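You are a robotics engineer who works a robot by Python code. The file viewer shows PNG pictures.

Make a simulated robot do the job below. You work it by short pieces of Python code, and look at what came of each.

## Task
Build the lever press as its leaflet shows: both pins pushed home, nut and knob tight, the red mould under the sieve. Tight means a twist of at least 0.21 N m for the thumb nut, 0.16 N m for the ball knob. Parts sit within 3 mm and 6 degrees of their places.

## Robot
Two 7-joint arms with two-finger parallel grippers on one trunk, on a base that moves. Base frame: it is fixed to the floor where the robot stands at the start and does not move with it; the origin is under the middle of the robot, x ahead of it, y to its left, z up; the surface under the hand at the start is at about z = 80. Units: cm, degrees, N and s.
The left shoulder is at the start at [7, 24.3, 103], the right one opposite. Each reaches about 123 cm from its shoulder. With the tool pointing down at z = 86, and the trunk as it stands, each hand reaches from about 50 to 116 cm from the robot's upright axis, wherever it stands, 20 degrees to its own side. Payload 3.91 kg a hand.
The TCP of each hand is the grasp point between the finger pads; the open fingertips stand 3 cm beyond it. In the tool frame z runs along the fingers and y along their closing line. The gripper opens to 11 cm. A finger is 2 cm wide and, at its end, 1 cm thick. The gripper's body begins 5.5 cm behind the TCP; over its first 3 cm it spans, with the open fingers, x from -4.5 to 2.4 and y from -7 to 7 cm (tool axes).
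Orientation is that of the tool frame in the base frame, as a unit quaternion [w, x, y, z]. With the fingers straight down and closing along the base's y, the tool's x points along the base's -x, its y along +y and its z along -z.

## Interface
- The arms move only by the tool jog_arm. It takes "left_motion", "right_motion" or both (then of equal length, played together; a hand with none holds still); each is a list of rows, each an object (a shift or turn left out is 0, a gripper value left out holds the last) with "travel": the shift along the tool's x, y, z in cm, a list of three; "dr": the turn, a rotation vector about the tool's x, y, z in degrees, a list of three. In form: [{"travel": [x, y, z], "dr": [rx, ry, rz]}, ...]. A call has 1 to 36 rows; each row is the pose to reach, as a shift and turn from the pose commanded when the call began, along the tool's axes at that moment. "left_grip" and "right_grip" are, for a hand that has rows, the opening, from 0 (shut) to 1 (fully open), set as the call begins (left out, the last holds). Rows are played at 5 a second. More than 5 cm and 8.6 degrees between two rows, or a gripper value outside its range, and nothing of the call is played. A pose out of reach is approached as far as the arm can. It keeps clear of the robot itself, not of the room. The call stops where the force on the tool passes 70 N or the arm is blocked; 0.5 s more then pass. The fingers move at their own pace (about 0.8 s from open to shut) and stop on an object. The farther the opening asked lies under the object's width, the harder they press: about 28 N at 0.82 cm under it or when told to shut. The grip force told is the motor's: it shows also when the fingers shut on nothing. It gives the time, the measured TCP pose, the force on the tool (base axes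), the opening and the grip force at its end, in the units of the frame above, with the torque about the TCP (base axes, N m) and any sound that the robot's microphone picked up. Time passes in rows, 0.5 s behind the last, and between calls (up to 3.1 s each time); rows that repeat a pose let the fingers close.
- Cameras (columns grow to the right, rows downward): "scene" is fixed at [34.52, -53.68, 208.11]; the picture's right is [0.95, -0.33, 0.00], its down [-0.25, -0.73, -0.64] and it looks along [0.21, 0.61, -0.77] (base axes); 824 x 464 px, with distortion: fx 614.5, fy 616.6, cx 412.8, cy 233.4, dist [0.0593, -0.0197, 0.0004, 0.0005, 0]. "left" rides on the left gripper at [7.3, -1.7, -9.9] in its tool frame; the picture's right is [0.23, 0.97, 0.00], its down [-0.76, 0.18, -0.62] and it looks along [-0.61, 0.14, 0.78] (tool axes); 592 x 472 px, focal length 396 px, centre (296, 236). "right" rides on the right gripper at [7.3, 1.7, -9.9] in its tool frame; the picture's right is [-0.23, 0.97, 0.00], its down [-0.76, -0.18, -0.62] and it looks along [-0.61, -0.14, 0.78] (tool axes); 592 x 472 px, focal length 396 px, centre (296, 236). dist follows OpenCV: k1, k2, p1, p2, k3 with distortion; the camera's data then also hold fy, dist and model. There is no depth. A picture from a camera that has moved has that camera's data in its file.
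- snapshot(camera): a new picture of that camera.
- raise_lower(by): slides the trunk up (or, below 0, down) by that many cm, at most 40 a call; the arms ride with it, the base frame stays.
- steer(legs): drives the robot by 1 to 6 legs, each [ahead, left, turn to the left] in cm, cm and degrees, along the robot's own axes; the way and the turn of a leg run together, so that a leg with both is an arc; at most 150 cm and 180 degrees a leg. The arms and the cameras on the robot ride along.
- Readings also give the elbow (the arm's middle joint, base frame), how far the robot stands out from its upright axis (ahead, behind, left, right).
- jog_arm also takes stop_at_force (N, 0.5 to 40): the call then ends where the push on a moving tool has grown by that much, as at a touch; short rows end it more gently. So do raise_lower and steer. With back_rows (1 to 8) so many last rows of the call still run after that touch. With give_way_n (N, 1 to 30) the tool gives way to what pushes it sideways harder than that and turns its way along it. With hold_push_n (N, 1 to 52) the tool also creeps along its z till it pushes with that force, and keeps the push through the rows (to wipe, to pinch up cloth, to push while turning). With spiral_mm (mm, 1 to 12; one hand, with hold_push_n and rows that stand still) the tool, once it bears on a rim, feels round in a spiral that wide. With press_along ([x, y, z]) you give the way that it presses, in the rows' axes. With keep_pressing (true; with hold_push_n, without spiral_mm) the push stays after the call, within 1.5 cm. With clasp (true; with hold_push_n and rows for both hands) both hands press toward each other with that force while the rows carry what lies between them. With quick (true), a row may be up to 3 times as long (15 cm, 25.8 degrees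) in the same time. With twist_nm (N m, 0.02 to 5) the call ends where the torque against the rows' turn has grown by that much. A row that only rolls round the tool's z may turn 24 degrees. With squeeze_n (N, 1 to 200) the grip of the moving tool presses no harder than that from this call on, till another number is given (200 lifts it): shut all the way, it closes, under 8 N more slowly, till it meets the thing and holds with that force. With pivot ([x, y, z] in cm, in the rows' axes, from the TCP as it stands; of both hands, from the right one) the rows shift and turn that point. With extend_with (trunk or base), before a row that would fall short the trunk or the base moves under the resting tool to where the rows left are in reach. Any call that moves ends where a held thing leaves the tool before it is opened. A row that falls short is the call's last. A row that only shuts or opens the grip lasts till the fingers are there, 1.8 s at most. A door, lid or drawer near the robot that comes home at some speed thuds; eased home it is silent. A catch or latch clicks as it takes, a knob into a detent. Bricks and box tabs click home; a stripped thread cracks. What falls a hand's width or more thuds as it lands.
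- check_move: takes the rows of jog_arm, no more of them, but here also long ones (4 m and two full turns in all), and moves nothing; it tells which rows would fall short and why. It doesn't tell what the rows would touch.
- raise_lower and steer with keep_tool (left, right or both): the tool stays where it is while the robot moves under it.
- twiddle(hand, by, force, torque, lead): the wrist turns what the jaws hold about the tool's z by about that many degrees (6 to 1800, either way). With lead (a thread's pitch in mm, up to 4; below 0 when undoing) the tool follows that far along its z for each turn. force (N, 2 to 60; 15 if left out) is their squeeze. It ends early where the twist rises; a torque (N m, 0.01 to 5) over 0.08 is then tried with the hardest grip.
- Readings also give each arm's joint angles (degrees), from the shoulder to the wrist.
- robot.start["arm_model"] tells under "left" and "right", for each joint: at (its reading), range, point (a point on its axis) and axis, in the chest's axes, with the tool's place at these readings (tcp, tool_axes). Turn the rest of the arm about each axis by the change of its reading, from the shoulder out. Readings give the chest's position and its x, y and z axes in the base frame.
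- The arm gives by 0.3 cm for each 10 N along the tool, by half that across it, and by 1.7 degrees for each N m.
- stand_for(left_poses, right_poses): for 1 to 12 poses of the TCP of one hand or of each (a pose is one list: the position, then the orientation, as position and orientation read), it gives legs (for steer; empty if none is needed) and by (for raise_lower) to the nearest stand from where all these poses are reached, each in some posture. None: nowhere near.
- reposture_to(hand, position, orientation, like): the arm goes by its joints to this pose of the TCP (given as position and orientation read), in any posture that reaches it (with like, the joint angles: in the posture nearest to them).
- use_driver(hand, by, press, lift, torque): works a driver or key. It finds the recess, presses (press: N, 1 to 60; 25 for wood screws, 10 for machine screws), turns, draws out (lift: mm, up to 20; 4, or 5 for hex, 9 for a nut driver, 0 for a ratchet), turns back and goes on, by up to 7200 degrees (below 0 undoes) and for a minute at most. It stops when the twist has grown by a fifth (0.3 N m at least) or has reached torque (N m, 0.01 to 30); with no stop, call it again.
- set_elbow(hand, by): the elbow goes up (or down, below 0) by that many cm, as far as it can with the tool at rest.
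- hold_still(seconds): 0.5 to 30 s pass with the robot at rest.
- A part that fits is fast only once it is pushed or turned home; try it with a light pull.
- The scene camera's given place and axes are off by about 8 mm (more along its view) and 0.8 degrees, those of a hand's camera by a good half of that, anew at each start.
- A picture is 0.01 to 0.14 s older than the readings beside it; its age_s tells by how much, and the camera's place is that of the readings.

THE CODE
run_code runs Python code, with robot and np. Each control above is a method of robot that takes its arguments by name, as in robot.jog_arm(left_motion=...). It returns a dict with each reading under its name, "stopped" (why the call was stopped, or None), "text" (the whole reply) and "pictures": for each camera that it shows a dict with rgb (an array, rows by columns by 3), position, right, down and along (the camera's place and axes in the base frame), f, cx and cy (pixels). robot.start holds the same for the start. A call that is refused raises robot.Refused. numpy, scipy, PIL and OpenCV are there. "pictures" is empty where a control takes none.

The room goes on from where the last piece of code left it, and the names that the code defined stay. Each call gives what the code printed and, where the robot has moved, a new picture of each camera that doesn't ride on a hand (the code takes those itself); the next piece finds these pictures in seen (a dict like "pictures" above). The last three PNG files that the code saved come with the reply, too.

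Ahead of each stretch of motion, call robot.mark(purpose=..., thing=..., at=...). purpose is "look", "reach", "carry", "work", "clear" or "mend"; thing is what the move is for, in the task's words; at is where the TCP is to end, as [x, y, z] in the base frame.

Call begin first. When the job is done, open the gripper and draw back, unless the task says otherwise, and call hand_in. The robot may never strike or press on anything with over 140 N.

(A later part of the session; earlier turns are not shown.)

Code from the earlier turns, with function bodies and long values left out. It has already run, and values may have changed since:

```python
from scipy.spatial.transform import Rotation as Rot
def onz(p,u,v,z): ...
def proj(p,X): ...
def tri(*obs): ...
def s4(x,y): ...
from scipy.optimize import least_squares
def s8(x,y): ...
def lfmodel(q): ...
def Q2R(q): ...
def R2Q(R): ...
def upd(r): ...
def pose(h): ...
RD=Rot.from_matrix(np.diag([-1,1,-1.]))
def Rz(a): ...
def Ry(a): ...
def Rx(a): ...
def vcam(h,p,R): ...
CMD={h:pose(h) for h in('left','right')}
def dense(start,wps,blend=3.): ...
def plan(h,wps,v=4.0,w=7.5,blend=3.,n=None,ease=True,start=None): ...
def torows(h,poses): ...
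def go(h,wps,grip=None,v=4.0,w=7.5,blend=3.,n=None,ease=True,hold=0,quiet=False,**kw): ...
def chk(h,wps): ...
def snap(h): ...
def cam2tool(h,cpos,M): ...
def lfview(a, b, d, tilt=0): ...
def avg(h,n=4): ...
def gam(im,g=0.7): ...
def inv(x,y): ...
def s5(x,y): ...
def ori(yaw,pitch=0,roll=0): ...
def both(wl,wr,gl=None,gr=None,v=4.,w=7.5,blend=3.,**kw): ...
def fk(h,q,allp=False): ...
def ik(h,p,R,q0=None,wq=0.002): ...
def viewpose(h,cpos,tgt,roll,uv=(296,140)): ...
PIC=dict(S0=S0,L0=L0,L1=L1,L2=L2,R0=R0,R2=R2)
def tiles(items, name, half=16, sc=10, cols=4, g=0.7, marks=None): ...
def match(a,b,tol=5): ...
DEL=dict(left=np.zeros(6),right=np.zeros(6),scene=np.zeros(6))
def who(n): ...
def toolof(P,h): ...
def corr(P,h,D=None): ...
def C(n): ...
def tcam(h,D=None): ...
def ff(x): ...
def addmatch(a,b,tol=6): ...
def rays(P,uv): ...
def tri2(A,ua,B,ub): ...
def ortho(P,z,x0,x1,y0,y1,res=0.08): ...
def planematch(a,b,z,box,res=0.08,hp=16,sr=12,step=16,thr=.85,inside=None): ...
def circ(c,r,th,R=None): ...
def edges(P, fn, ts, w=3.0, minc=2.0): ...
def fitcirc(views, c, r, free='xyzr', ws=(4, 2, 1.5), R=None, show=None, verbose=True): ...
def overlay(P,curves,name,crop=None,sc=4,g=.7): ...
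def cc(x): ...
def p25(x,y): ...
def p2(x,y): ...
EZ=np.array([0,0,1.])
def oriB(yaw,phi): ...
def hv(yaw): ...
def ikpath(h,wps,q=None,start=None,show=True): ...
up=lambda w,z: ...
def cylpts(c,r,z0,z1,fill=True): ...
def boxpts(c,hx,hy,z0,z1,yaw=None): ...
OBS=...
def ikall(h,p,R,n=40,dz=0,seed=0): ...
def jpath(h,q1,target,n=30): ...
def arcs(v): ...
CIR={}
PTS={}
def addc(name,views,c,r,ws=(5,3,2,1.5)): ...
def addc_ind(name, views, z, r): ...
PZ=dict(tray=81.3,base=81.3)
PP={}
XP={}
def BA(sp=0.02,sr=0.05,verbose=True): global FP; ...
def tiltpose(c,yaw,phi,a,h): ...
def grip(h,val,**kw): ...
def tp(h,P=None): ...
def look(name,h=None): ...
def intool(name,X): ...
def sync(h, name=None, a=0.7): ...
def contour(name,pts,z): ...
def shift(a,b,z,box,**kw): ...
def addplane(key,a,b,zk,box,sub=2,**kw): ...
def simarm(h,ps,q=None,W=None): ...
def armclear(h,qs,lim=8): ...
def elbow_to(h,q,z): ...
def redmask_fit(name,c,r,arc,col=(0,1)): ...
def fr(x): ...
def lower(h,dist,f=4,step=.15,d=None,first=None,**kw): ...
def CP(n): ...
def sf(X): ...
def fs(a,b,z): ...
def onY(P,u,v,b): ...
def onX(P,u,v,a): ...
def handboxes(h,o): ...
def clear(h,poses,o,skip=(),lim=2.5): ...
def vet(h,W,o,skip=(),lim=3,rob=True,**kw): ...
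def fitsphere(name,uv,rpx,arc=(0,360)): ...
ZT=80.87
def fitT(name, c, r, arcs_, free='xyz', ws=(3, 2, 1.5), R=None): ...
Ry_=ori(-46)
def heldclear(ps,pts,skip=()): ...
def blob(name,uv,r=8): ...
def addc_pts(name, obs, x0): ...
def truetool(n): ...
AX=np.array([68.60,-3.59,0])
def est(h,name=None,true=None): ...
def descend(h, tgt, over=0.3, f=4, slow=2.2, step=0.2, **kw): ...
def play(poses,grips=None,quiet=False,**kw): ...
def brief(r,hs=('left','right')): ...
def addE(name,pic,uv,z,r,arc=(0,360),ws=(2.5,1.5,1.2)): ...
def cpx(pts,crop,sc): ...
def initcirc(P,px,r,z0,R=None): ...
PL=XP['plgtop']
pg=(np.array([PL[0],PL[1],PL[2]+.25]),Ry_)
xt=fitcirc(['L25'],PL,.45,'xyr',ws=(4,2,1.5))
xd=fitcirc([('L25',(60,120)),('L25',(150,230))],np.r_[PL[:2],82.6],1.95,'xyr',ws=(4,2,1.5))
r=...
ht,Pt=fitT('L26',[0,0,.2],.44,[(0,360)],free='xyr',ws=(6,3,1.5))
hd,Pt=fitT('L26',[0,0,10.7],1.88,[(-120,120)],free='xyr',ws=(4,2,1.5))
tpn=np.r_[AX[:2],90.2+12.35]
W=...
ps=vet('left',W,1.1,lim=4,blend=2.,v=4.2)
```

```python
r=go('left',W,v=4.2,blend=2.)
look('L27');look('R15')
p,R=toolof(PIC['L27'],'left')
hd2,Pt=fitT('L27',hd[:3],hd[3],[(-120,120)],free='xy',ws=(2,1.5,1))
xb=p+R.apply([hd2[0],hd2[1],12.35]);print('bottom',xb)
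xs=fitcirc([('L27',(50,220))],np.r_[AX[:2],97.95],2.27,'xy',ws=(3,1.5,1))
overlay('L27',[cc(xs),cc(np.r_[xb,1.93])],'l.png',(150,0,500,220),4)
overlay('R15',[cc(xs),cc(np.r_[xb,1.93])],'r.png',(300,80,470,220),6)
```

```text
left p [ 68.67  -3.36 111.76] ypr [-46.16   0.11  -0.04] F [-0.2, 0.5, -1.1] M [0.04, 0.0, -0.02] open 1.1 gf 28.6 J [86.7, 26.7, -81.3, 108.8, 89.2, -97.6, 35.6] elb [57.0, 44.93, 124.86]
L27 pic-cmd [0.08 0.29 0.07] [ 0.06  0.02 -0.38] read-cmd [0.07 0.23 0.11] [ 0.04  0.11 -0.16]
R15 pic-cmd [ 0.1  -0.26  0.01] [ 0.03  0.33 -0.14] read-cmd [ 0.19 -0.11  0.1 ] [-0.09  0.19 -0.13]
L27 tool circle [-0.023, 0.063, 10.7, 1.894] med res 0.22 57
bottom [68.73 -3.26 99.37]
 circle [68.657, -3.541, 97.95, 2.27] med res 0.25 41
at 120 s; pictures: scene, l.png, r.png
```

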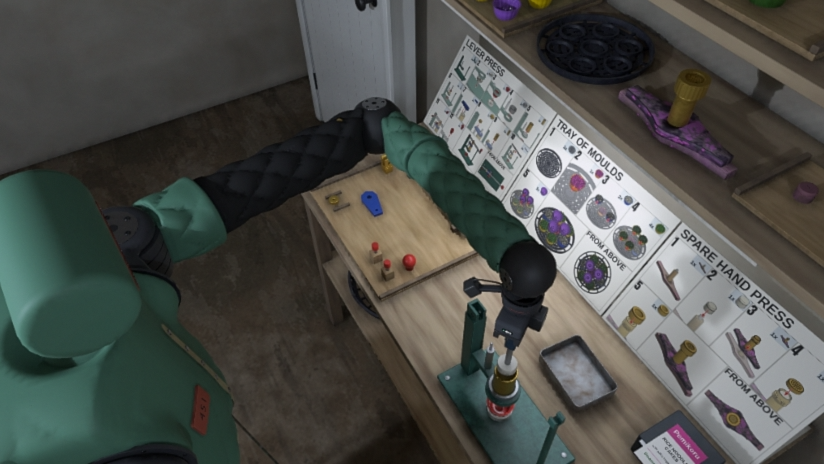

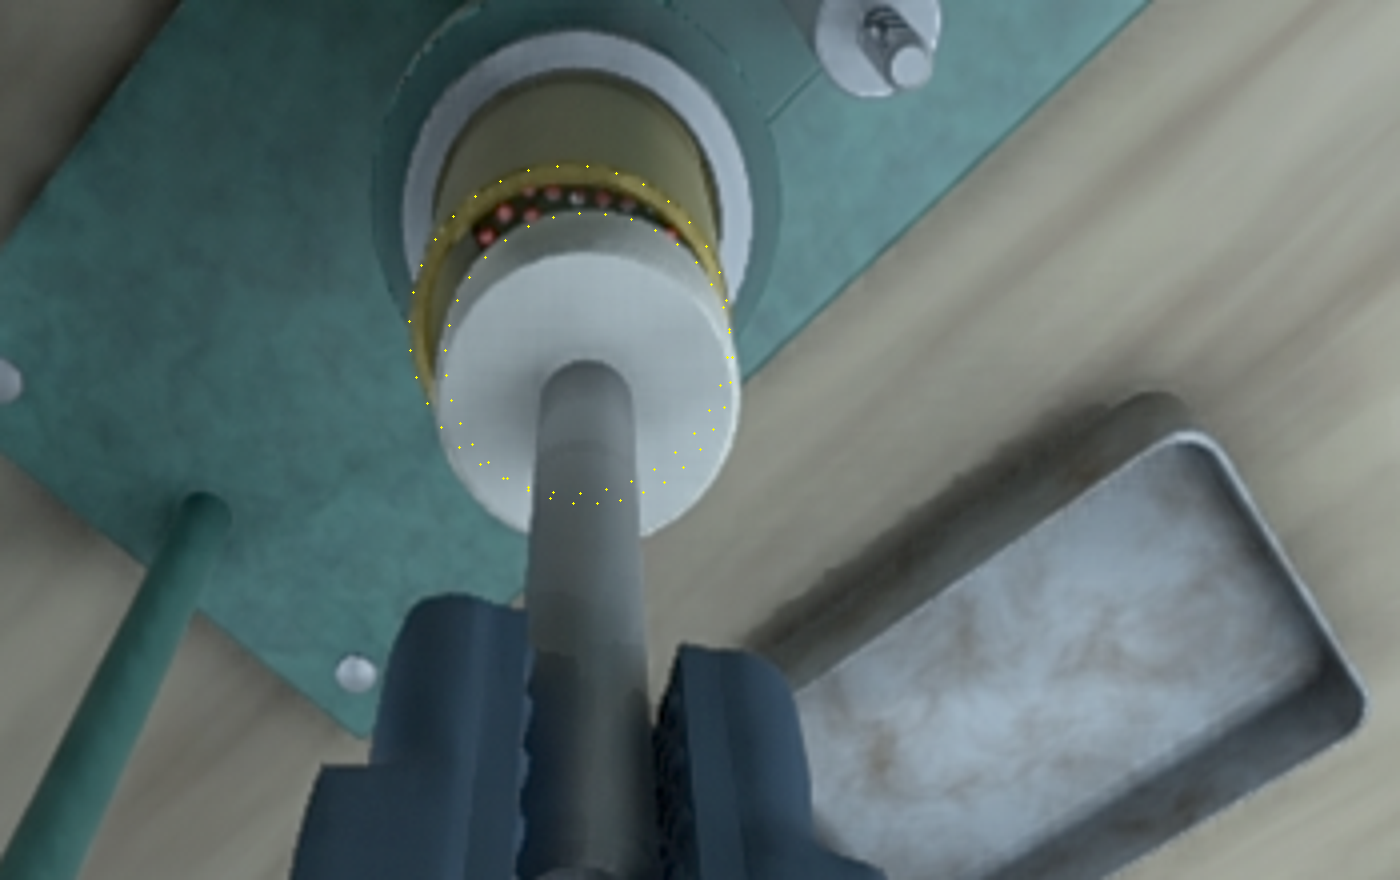

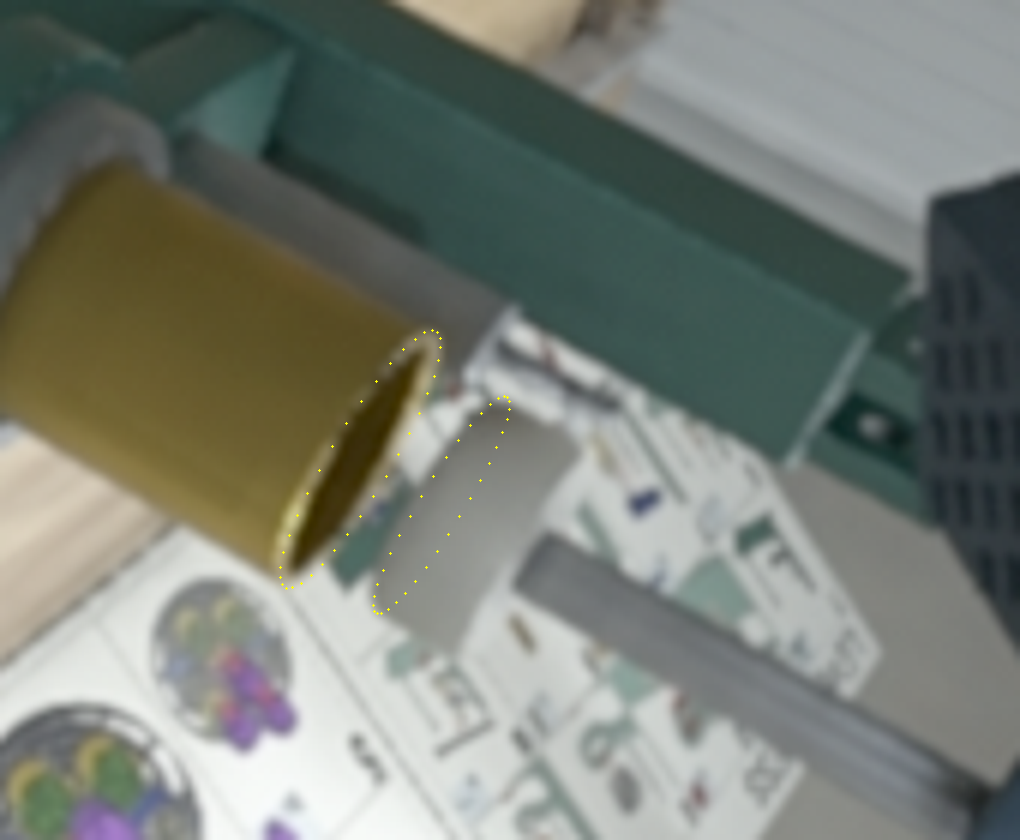

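```python
p0,R0_=CMD['left'];d=np.array([-.08,-.27,0])
zs=[.15,.35,.6,.85,1.1,1.35,1.6,1.85,2.1,2.45]+list(np.arange(2.9,8.6,.47))+[8.75,8.95,9.15,9.35,9.55]
ps=[(p0+d*min(1,(i+1)/2)-EZ*z,R0_) for i,z in enumerate(zs)]
r=play({'left':ps},stop_at_force=5)
look('L28');look('R16')
overlay('L28',[cc(xs)],'l.png',(100,0,592,320),2.5)
```

```text
STOPPED: stopped in row 28 (left hand): the force on the tool changed by as much as was asked; the commanded pose now lies on the row's line, as far along as the tool got
left p [ 68.6   -3.6  102.47] ypr [-46.16   0.11  -0.04] F [0.2, -1.0, -1.7] M [0.0, -0.02, 0.02] open 1.1 gf 27.6 J [81.7, 26.7, -85.4, 108.7, 82.9, -93.0, 35.3] elb [56.27, 45.16, 119.82]
L28 pic-cmd [-0.02  0.28  0.01] [ 0.1   0.04 -0.29] read-cmd [ 0.08  0.26 -0.03] [ 0.04  0.11 -0.16]
R16 pic-cmd [ 0.11 -0.27 -0.  ] [ 0.03  0.33 -0.14] read-cmd [ 0.2  -0.12  0.09] [-0.09  0.19 -0.13]
at 126 s; pictures: scene, l.png
```

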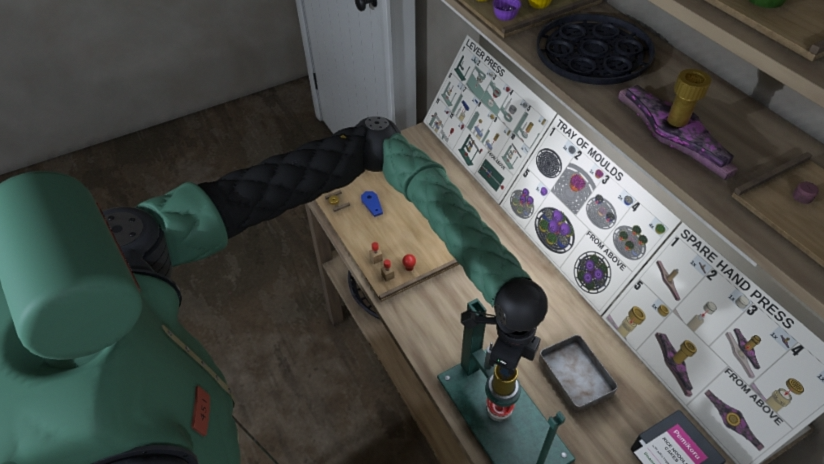

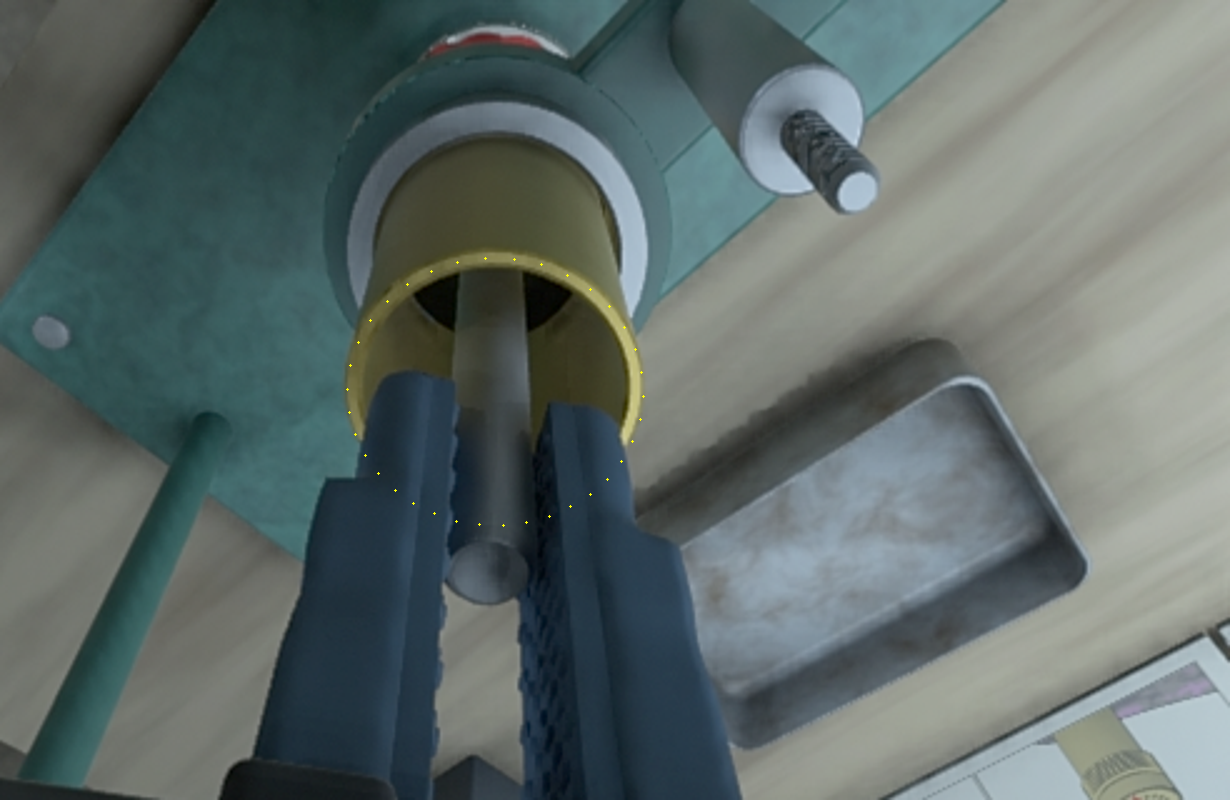

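```python
CMD['left']=(CMD['left'][0]+[.03,.2,0],Rz(-.2)*CMD['left'][1])
addE('nuth','L20',p25(343,61),81.8,.32);addE('nuth','L0',p2(926,168),81.8,.32)
BA(sp=.07,sr=.1,verbose=False)
for k in('hb','hs','nuth','barrel','ring','shoul'): print(k,CIR[k]['x'])
print(DEL,PZ,XP['studtip'],XP['plgtop'])
hbx,hsx=CIR['hb']['x'],CIR['hs']['x'];u=(hsx[:3]-hbx[:3])*[1,1,0];print(np.linalg.norm(u));u/=np.linalg.norm(u);w=np.cross(EZ,u);PYAW=np.degrees(np.arctan2(u[1],u[0]));print(PYAW)
for q in((833,352),(888,421),(1128,304),(1181,242),(1185,169),(1105,128),(1033,158)):
    X=onz(CP('L25'),*p25(*q),81.82)-hbx[:3];print(round(X@u,2),round(X@w,2))
overlay('L25',[cc(hbx),cc(hsx)],'l.png',(320,35,490,180),7)
```

```text
nuth L20 circle [49.432, 67.912, 81.8, 0.4] med res 0.19 90
nuth L0 circle [49.568, 68.106, 81.8, 0.34] med res 0.18 90
hb [59.23 65.89 81.8   0.68]
hs [59.81 60.41 81.84  0.38]
nuth [49.54 68.05 82.19  0.38]
barrel [56.56 73.42 88.82  2.04]
ring [68.6  -3.6  91.39  3.58]
shoul [67.48  1.79 98.05  0.76]
{'left': array([ 0.11, -0.13,  0.77,  0.01, -0.37,  0.42]), 'right': array([ 0.08,  0.25,  0.28, -0.17, -0.13, -0.36]), 'scene': array([ 0.,  0., -0.,  0.,  0.,  0.])} {'tray': np.float64(80.87020575725168), 'base': np.float64(81.18912456332559)} [ 67.57   1.81 100.48] [53.55 59.42 93.17]
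5.516235058595256
-83.9371455890033
6.81 -1.4
6.83 1.3
-0.0 2.39
-1.76 1.72
-2.57 0.11
-1.49 -1.96
0.16 -2.43
at 126 s; pictures: l.png
```

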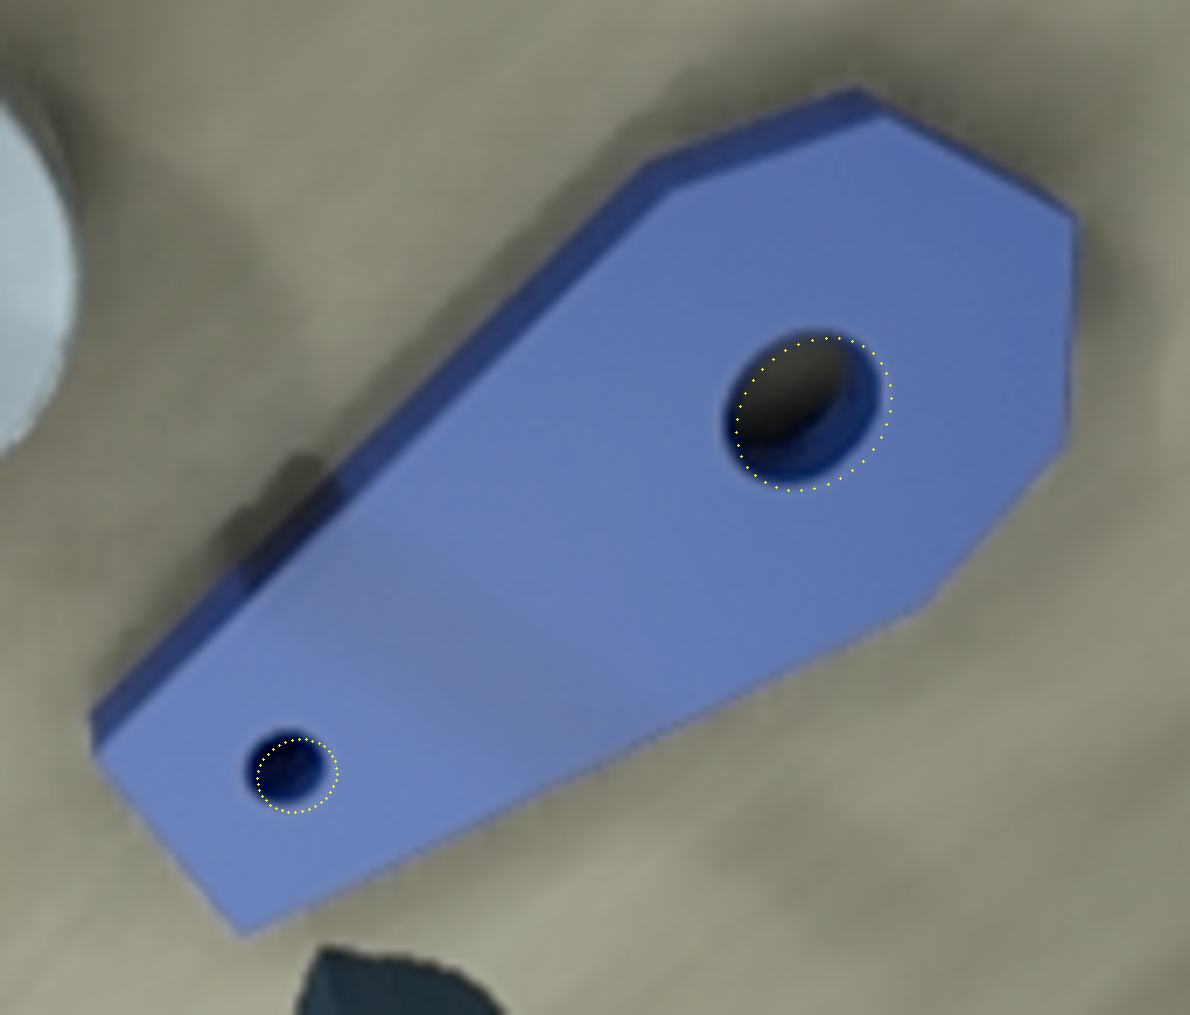

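```python
OBS['rod']=cylpts(AX,.55,98,102.45);OBS['plate']=boxpts(hbx[:3]+u*2.1,2.3,4.7,80.9,81.8,PYAW+90)
Rpl=ori(PYAW+180);plg=(np.array([hbx[0],hbx[1],ZT+3.13]),Rpl);plpre=up(plg,5)
p0,R0_=CMD['left']
W=[(p0+EZ*8.5,Ry_),(np.array([71,6,112.]),ori(-30)),(np.array([66,28,107.]),ori(20)),(np.array([60.5,58,97.]),ori(80)),(plpre[0]+EZ*3,Rpl),plpre]
ps=vet('left',W,6.8,('plate',),lim=4,v=4.5)
print(proj(corr(vcam('left',*plpre),'left'),[hbx[:3],hsx[:3],[49.5,68,82],[68.5,74.5,84]]))
```

```text
clear 24 {'stud': (3.56, 'f+t', 0), 'barrel': (3.64, 'f+t', 0), 'rod': (2.77, 'f+t', 0), 'post': (1.39, 'f-t', 6)}
arm {} end q [ 68.  88. -88. 106.  84. -71. 115.] elbow [ 13.  78. 125.]
every row is in reach
[[295.08 129.82]
 [329.43 -15.21]
 [461.44 226.41]
 [ 51.91 251.8 ]]
at 126 s; pictures: scene
```

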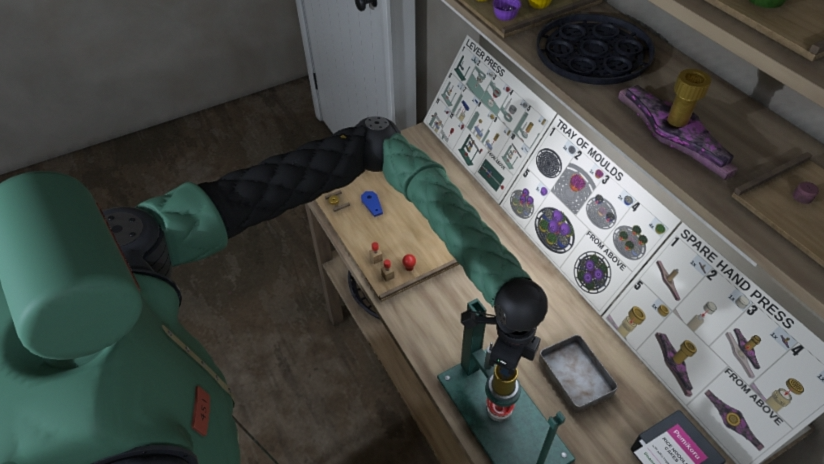

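```python
W=[(p0+EZ*9.5,Ry_),(np.array([72,6,113.]),ori(-30)),(np.array([66,28,107.]),ori(20)),(np.array([60.5,58,97.]),ori(80)),(plpre[0]+EZ*3,Rpl),plpre]
robot.mark(purpose='clear',thing='plunger',at=[float(a) for a in p0+EZ*5.5])
r=play({'left':[CMD['left']]*2+plan('left',[(p0+EZ*5.5,Ry_)],v=3,ease=False)},{'left':.62})
look('L29')
robot.mark(purpose='reach',thing='blue guide plate',at=[float(a) for a in plg[0]])
ps=vet('left',W,6.8,('plate',),lim=4,v=4.5,rob=False)
r=go('left',W,v=4.5)
look('L30');look('R17')
xr=fitcirc(['L29'],np.r_[AX[:2],102.45],.44,'xyr',ws=(6,3,1.5))
overlay('L29',[cc(xr),cc(np.r_[AX[:2],98,2.27])],'a.png',(150,0,500,240),3)
overlay('L30',[cc(hbx),cc(hsx),cc(CIR['nuth']['x'])],'l.png',(0,0,592,380),2.5)
```

```text
left p [ 68.56  -3.63 107.93] ypr [-45.64  -0.07  -0.47] F [-0.7, -0.2, -0.1] M [0.0, 0.01, 0.0] open 6.8 gf 0.1 J [84.2, 26.7, -82.4, 109.0, 86.5, -95.9, 36.1] elb [56.97, 45.48, 122.09]
L29 pic-cmd [-0.1   0.03 -0.12] [-0.18  0.04  0.15] read-cmd [ 0.01  0.03 -0.07] [-0.38  0.28  0.35]
clear 23 {'post': (2.12, 'f-t', 5)}
arm {} end q [ 67.  88. -87. 106.  84. -72. 115.] elbow [ 13.  78. 125.]
left p [59.22 65.69 88.62] ypr [96.33  0.3   0.5 ] F [0.2, 0.0, 0.2] M [0.01, 0.0, 0.01] open 6.8 gf 0.1 J [62.2, 87.1, -81.8, 105.8, 83.4, -71.5, 116.0] elb [13.09, 78.2, 124.2]
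L30 pic-cmd [ 0.05 -0.25 -0.34] [-0.39  0.43  0.13] read-cmd [-0.01 -0.2  -0.38] [-0.35  0.47  0.26]
R17 pic-cmd [-0.04 -0.05  0.03] [-0.08  0.32 -0.09] read-cmd [ 0.23 -0.    0.15] [-0.13  0.24  0.02]
 circle [68.463, -3.572, 102.45, 0.471] med res 0.21 90
at 134 s; pictures: scene, a.png, l.png
```

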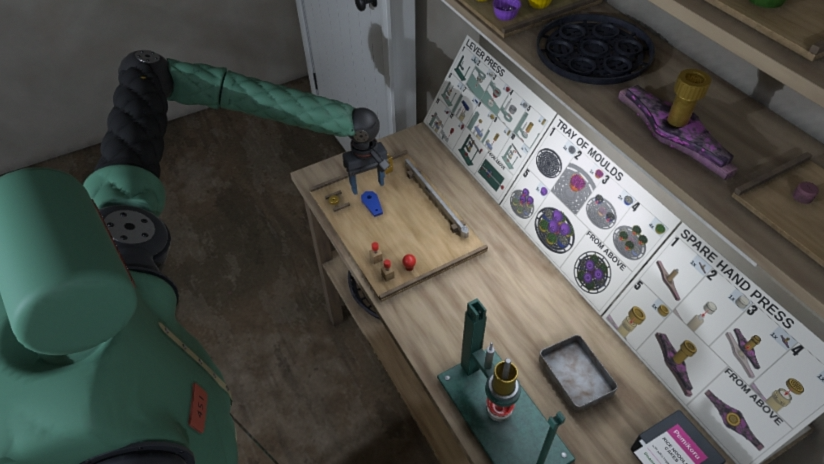

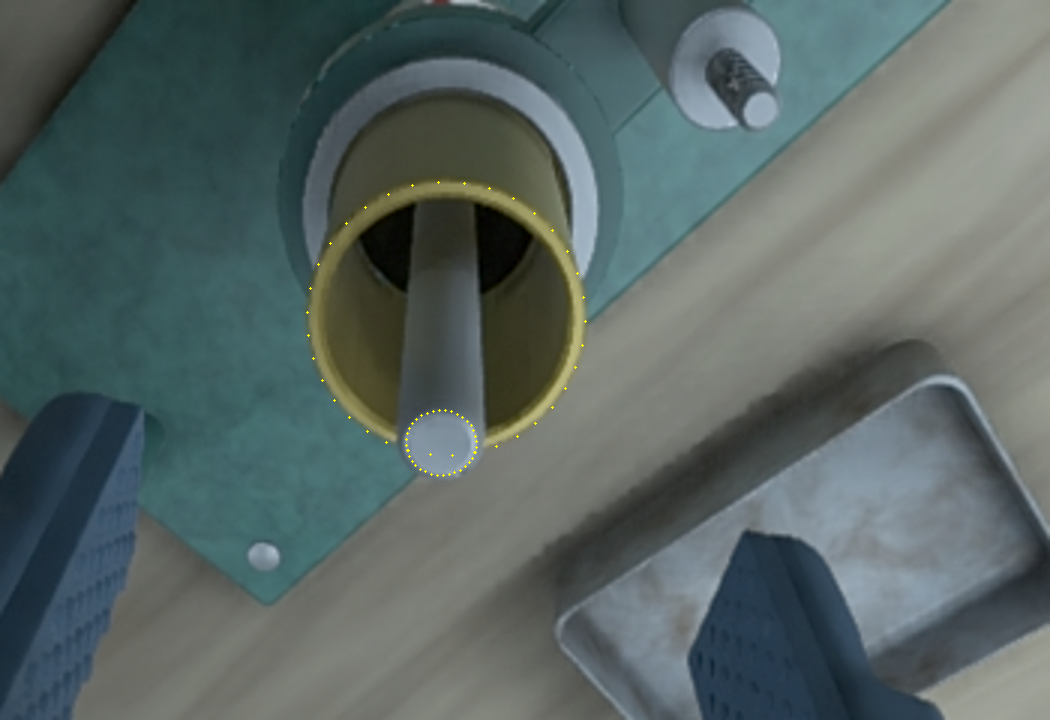

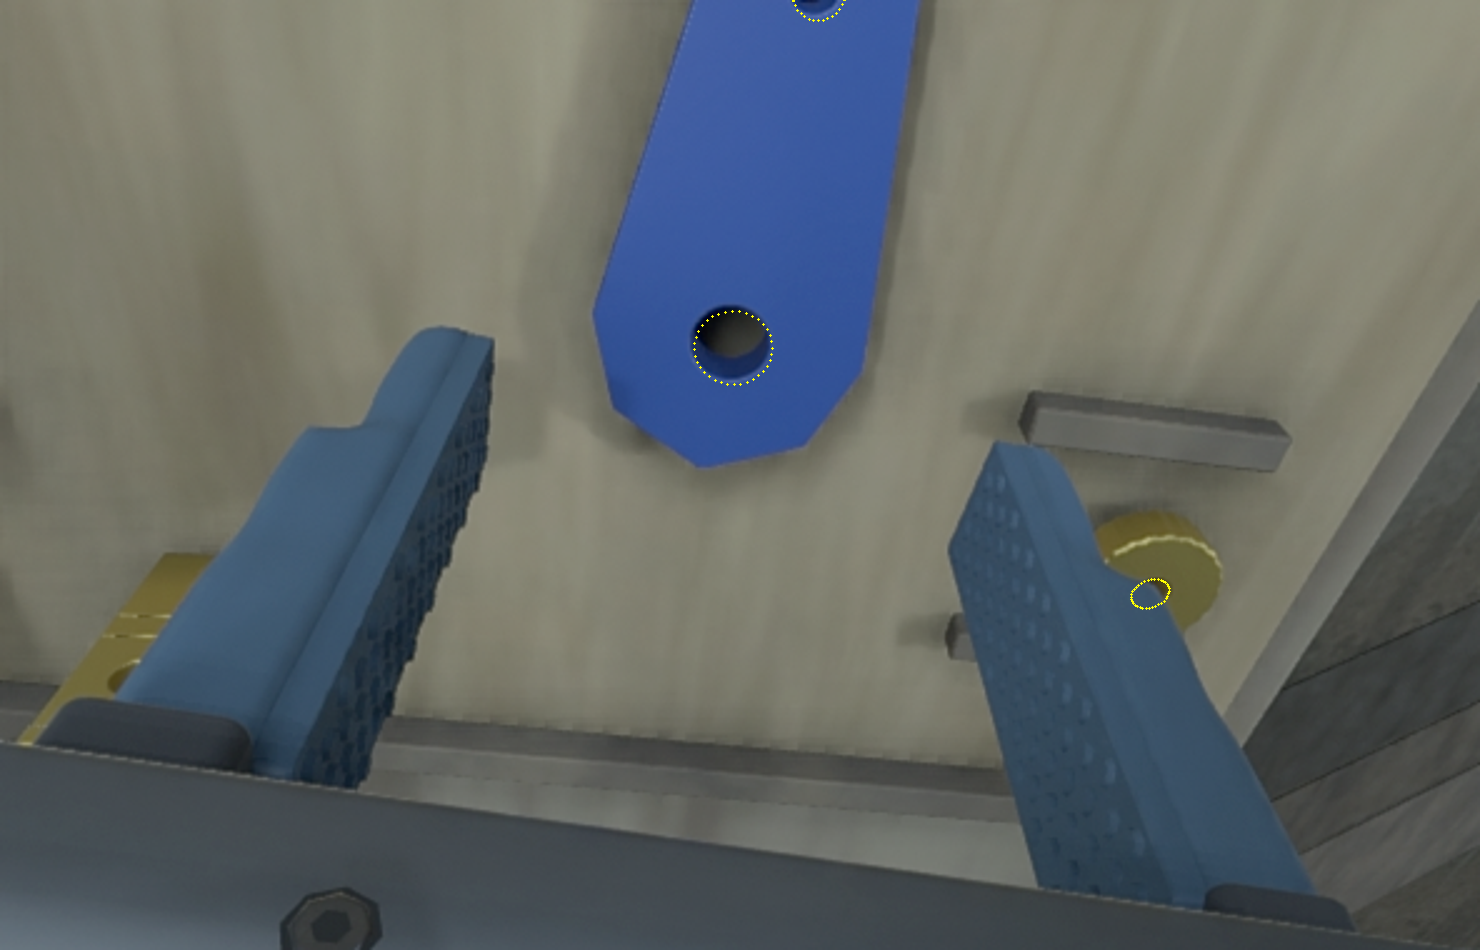

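```python
addE('hb','L30',None,81.8,.68)
xh=fitcirc(['L30'],hbx[:3]+[0,-.1,0],.68,'xyr',ws=(2,1.2,1));xh2=fitcirc(['L30'],xh[:3],.68,'xyz',ws=(1.2,1))
CMD['left']=est('left','L30')
plg=(np.array([hbx[0],hbx[1]-.03,ZT+3.15]),Rpl)
r=go('left',[plg],v=2.,stop_at_force=4)
look('L31')
overlay('L31',[cc(hbx),cc(hsx)],'l.png',(100,0,500,300),3)
```

```text
hb L30 circle [59.306, 65.814, 81.8, 0.681] med res 0.05 90
 circle [59.306, 65.812, 81.805, 0.681] med res 0.05 90
 circle [59.31, 65.801, 81.83, 0.68] med res 0.05 90
left p [59.03 65.83 84.02] ypr [95.75 -0.22 -0.42] F [-0.5, 0.2, -0.4] M [0.01, 0.0, 0.03] open 6.8 gf 0.0 J [59.1, 85.6, -83.2, 104.2, 80.8, -66.9, 116.2] elb [14.07, 77.88, 123.38]
L31 pic-cmd [-0.25 -0.02  0.03] [ 0.28 -0.26 -0.4 ] read-cmd [-0.2  -0.03 -0.  ] [ 0.26 -0.39 -0.31]
at 137 s; pictures: scene, l.png
```

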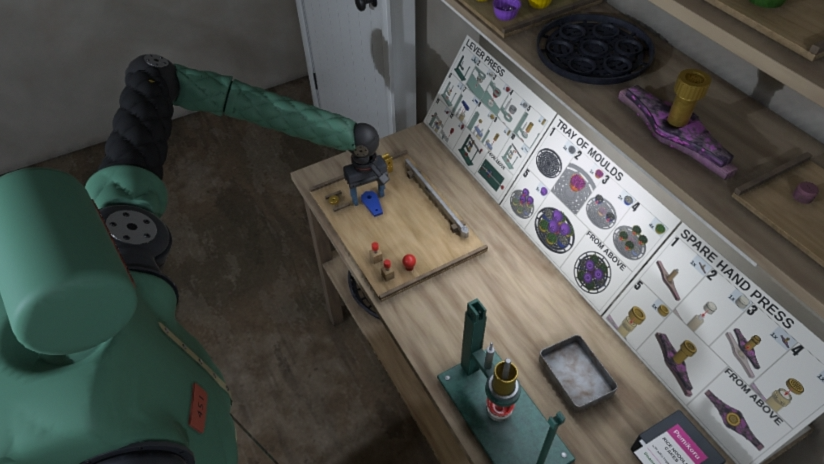

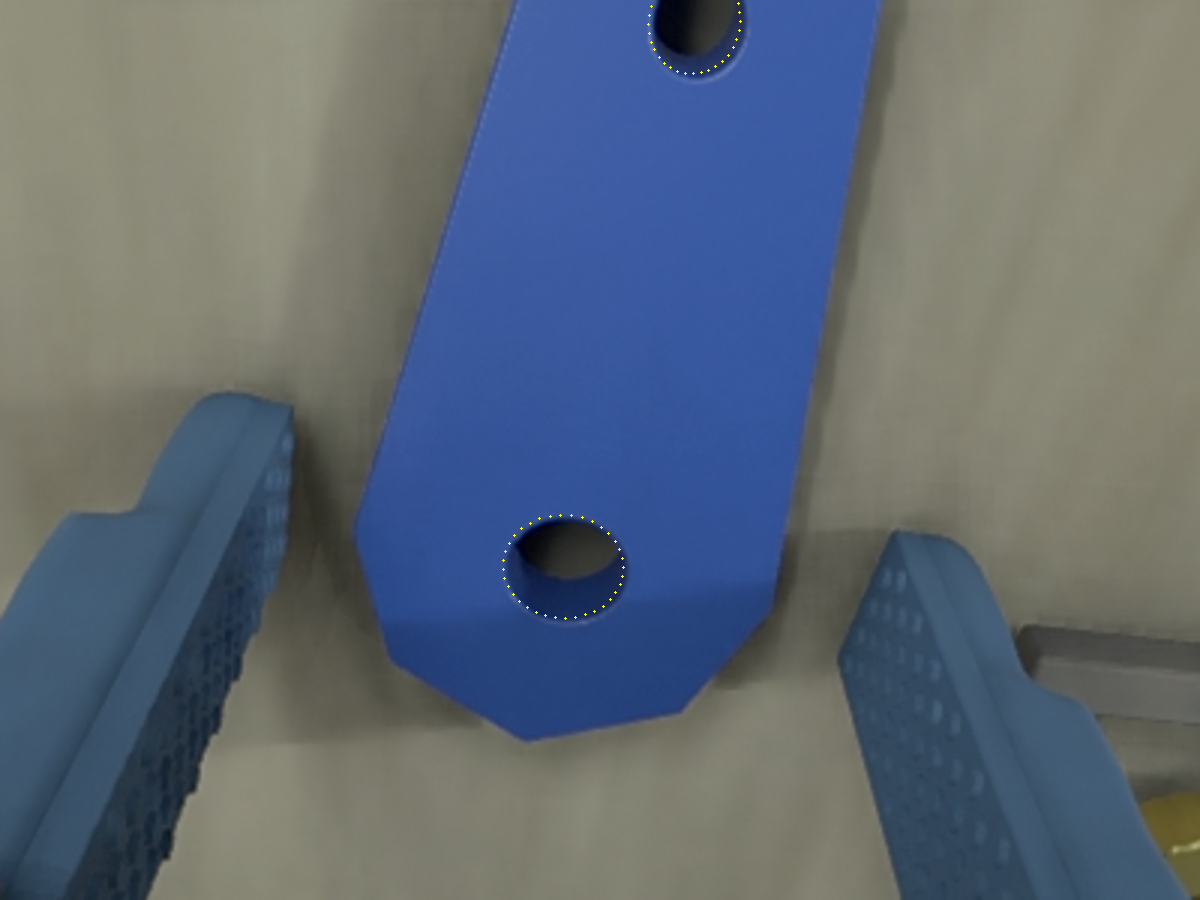

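```python
p0,R0_=CMD['left'];q=(p0+[.18,.02,0],R0_)
r=play({'left':[q]*5},{'left':0})
look('L32')
def plate_in_hand(name,b0=(0,0,2.2),s0=(5.5,0,2.2)):
    b,Pt=fitT(name,b0,.68,[(0,360)],free='xy',ws=(6,3,1.5));b,Pt=fitT(name,b[:3],.68,[(0,360)],free='xyr',ws=(1.5,1))
    s,Pt=fitT(name,s0,.38,[(70,290)],free='xy',ws=(6,3,1.5));s,Pt=fitT(name,s[:3],.38,[(70,290)],free='xyr',ws=(1.5,1));return b,s,Pt
b_,s_,Pt=plate_in_hand('L32');print(np.linalg.norm(b_[:2]-s_[:2]))
overlay(Pt,[cc(b_),cc(s_)],'l.png',(100,0,500,300),3)
```

```text
left p [59.16 65.76 84.02] ypr [95.75 -0.15 -0.33] F [-0.9, 0.3, 0.5] M [0.0, 0.0, -0.01] open 4.64 gf 27.6 J [59.1, 85.5, -83.0, 103.8, 81.1, -67.0, 115.9] elb [14.02, 77.87, 123.22]
L32 pic-cmd [-0.25  0.07  0.09] [ 0.14 -0.06 -0.39] read-cmd [-0.25 -0.12 -0.  ] [ 0.18 -0.31 -0.31]
L32 tool circle [0.034, 0.019, 2.2, 0.68] med res 0.09 90
L32 tool circle [0.033, 0.019, 2.2, 0.683] med res 0.08 90
L32 tool circle [5.512, -0.047, 2.2, 0.38] med res 0.24 53
L32 tool circle [5.529, -0.046, 2.2, 0.395] med res 0.08 53
5.496611798880455
at 138 s; pictures: scene, l.png
```

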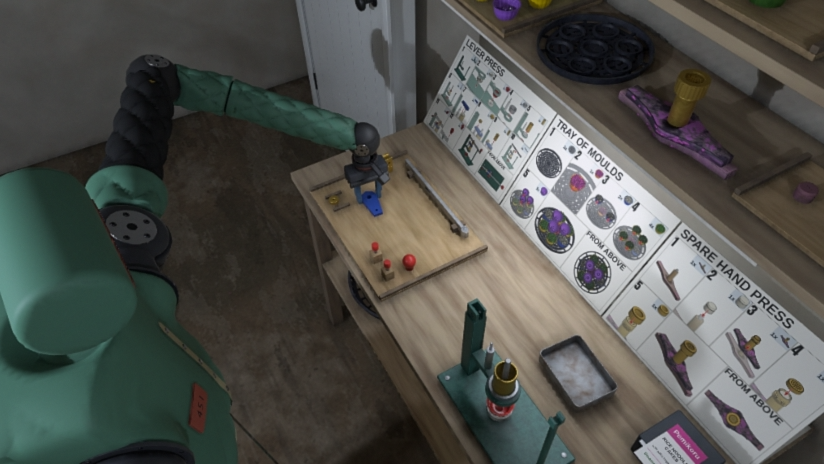

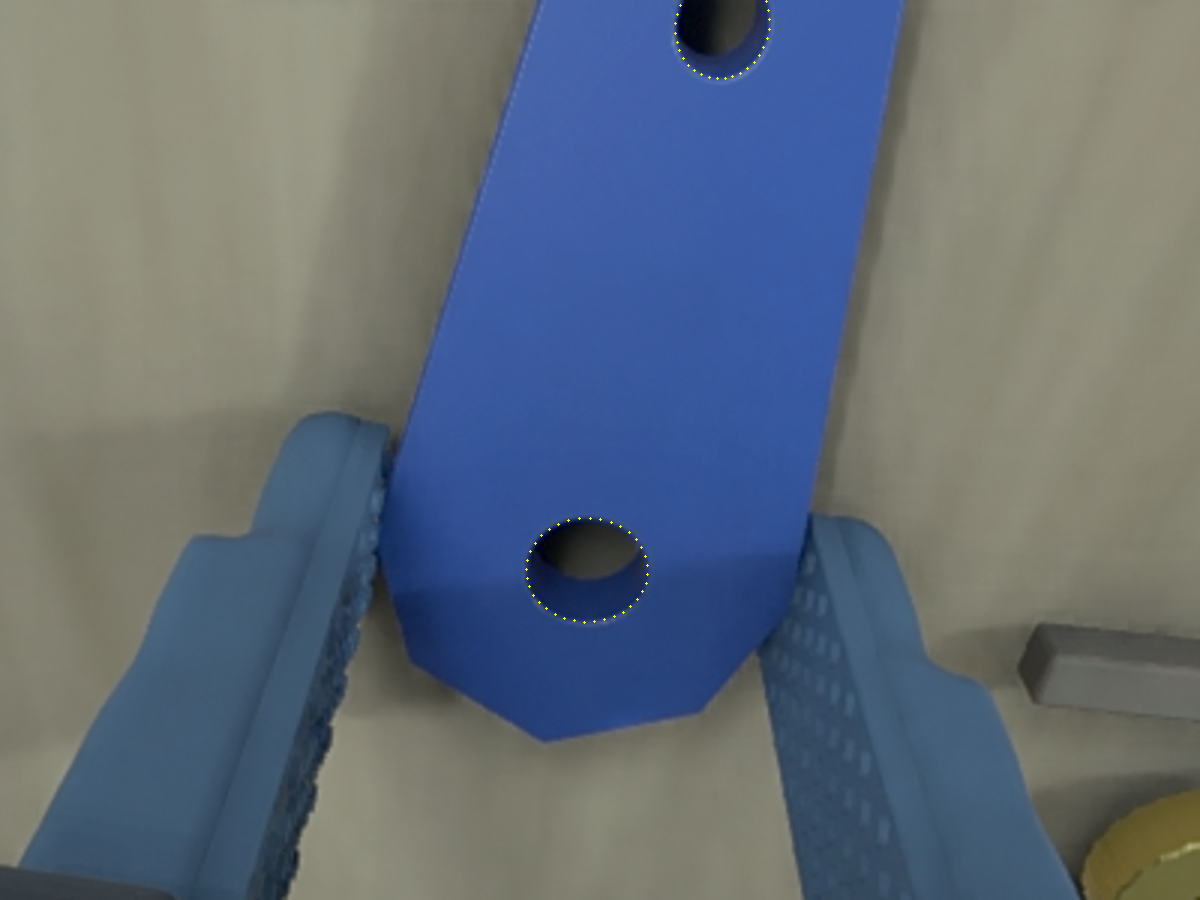

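```python
def register(name,circles=(),pts=(),refs=('L6','L12','R2'),zk='base',box=(58,80,-22,10),verbose=True,sp=.08,sr=.14):
    h=who(name);XX=[];UU=[]
    for ref in refs:
        ua,ub=planematch(ref,name,PZ[zk],box,res=.07,step=12,thr=.8)
        c=CP(ref)
        for a,b in zip(ua,ub): XX.append(onz(c,*a,PZ[zk]));UU.append(b)
    XX=np.array(XX).reshape(-1,3);UU=np.array(UU).reshape(-1,2);d=np.zeros(6)
    cam=lambda d:corr(PIC[name],h,{h:DEL[h]+d})
    wt=1/(.5*np.sqrt(max(1,len(XX)/30)))
    for w in((None,2.5,1.3) if circles else (None,)):
        E=[] if w is None else [(x,)+edges(cam(d),lambda t:circ(x[:3],x[3],t),np.radians(np.arange(a[0],a[1],6.)),w) for x,a in circles]
        def f(d):
            c=cam(d);r=[((proj(c,XX)-UU)*wt).ravel()]+[(proj(c,X)-uv)/.5 for X,uv in pts]
            r+=[((proj(c,circ(x[:3],x[3],t))-e)*n).sum(1)/(.3*np.sqrt(max(1,len(t))/4)) for x,e,n,t in E]
            r=np.concatenate(r);return np.r_[np.sign(r)*np.sqrt(2*np.log1p(r**2/2)),d[:3]/sp,d[3:]/sr]
        s=least_squares(f,d);d=s.x
    PP[name]=d
    if verbose: print('reg',name,len(XX),np.round(d,3),'res',np.round(np.median(abs(proj(cam(d),XX)-UU)),2) if len(XX) else None)
    return cam(d)
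SH=CIR['shoul']['x'].copy();SV=np.r_[AX[:2],92.3,2.96]
c29=register('L29',[(SH,(0,300))])
sv=fitcirc([(c29,(50,220))],SV[:3],2.96,'xyz',ws=(2,1.2));bar=fitcirc([(c29,(20,260))],np.r_[AX[:2],98],2.27,'xyz',ws=(2,1.2,1))
for z in(102.2,102.35,102.5): fitcirc([c29],onz(c29,*proj(C('L29'),xr[:3]),z),.46,'xyr',ws=(1.5,1))
c17=register('R17',refs=('R3',),sr=.2,sp=.12)
overlay(c17,[cc(np.r_[68.55,-3.59,102.35,.55]),cc(bar),cc(SH),cc(np.r_[67.53,1.8,100.48,.3])],'r.png',(330,110,460,220),9)
```

```text
reg L29 238 [-0.02 -0.01 -0.06  0.08 -0.15 -0.05] res 0.08
 circle [68.529, -3.564, 92.342, 2.96] med res 0.04 42
 circle [68.566, -3.659, 97.727, 2.27] med res 0.06 60
 circle [68.486, -3.671, 102.2, 0.48] med res 0.2 90
 circle [68.426, -3.63, 102.35, 0.475] med res 0.2 90
 circle [68.365, -3.589, 102.5, 0.47] med res 0.2 90
reg R17 144 [ 0.06 -0.01  0.07 -0.08  0.11  0.01] res 0.08
at 138 s; pictures: r.png
```

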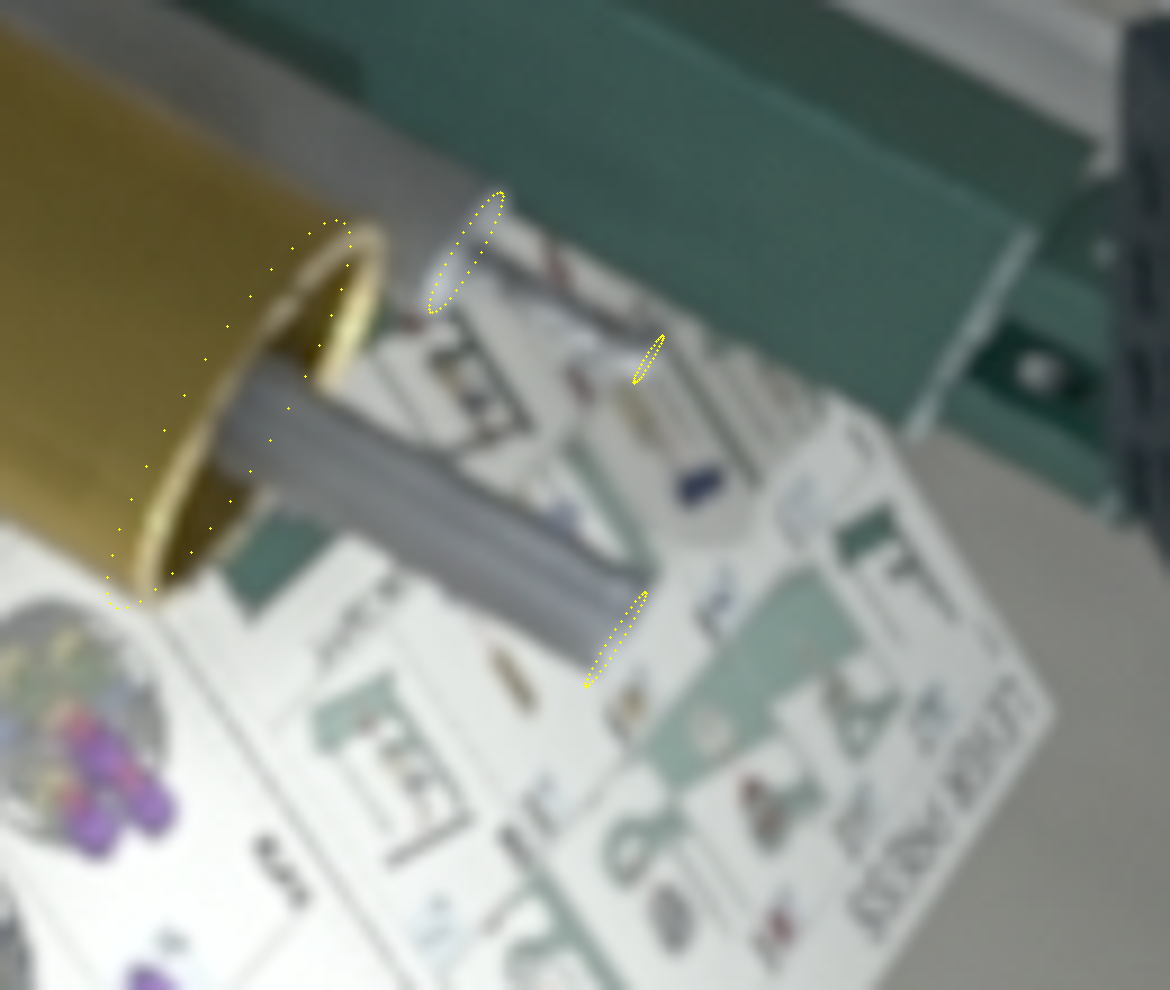

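```python
del OBS['plate']
ROD=np.array([68.44,-3.62,102.35]);STUD=np.array([67.53,1.80,100.48])
def plate_target(b_,s_,rod,stud,ztop):
    a=np.degrees(np.arctan2(*(stud-rod)[[1,0]]))+np.degrees(np.arctan2(*(s_-b_)[[1,0]]))
    R=ori(a-180);mid=(rod+stud)/2;return np.r_[mid[:2],ztop]-R.apply((b_[:3]+s_[:3])/2),R
tpl,Rtp=plate_target(b_,s_,ROD,STUD,98.05+.97);print(tpl,(Rtp*RD.inv()).as_euler('ZYX',degrees=True))
W=[up(plg,7),(np.array([63,50,101.]),ori(55)),(np.array([70,26,110.]),ori(-10)),(np.array([73,6,112.]),ori(-62)),(tpl+EZ*9.5,Rtp),(tpl+EZ*5.8,Rtp)]
ps=vet('left',W+[(tpl,Rtp)],4.7,('barrel','rod'),lim=4,blend=2.,v=4.2,w=8,rob=False)
PLP=np.array([[a,b,3.15] for a in np.arange(-2.5,6.9,.5) for b in(-2,-1,0,1,2)]);heldclear(plan('left',W,blend=2),PLP,('table',))
print(len(plan('left',W,blend=2,v=4.2,w=8)))
```

```text
[ 68.43  -3.66 101.22] [-81.15   0.     0.  ]
clear 28 {'floor': (1.99, 'f-t', 0), 'post': (2.97, 'f-t', 20)}
arm {} end q [ 77.  26. -82. 108.  80. -96.  -0.] elbow [ 56.  45. 117.]
held {'post': (np.float64(2.01), 25), 'stud': (np.float64(3.47), 28), 'rod': (np.float64(1.42), 28)}
27
at 138 s; pictures: none, as the robot has not moved
```

```python
CMD['left']=(CMD['left'][0]+[-.2,.15,.25],Rot.from_rotvec(np.radians([.4,-.4,-.2]))*CMD['left'][1])
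robot.mark(purpose='carry',thing='blue guide plate onto rod and stud',at=[float(a) for a in tpl])
r=go('left',W,v=4.2,w=8,blend=2.)
look('L33');look('R18')
b2,s2,Pt=plate_in_hand('L33',b_[:3],s_[:3])
c=register('L33');p,R=truetool('L33');print(p,(R*RD.inv()).as_euler('ZYX',degrees=True))
Bw,Sw=p+R.apply(b2[:3]),p+R.apply(s2[:3]);print(Bw-ROD,Sw-STUD)
overlay(c,[cc(np.r_[Bw,.68]),cc(np.r_[Sw,.39]),cc(np.r_[68.53,-3.56,92.34,2.96]),cc(np.r_[STUD,.3])],'l.png',(0,0,592,380),2.5)
cr=register('R18',refs=('R3',),sr=.2,sp=.12)
overlay(cr,[cc(np.r_[Bw,.68]),cc(np.r_[Sw,.39]),cc(np.r_[ROD,.55])],'r.png',(330,100,480,230),8)
```

```text
left p [ 68.59  -3.66 107.2 ] ypr [-80.83  -0.16  -0.01] F [0.5, 0.7, -0.7] M [0.0, 0.0, 0.0] open 4.64 gf 28.1 J [84.3, 26.7, -83.2, 108.9, 86.2, -95.4, 1.0] elb [56.7, 45.06, 122.45]
L33 pic-cmd [0.14 0.   0.17] [-0.13  0.01  0.3 ] read-cmd [ 0.16 -0.    0.18] [-0.16 -0.01  0.32]
R18 pic-cmd [ 0.06 -0.18  0.06] [ 0.03  0.33 -0.06] read-cmd [ 0.15 -0.15  0.07] [ 0.03  0.07 -0.07]
L33 tool circle [0.031, 0.011, 2.2, 0.68] med res 0.11 90
L33 tool circle [0.031, 0.01, 2.2, 0.684] med res 0.11 90
L33 tool circle [5.509, -0.052, 2.2, 0.38] med res 0.3 53
L33 tool circle [5.536, -0.06, 2.2, 0.404] med res 0.1 52
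reg L33 9 [-0.03 -0.02 -0.02  0.05 -0.06 -0.01] res 0.13
[ 68.52  -3.63 107.19] [-80.89  -0.08  -0.09]
[0.08 0.02 2.64] [0.05 0.03 4.51]
reg R18 138 [ 0.04 -0.08  0.02 -0.06  0.03  0.03] res 0.09
at 144 s; pictures: scene, l.png, r.png
```

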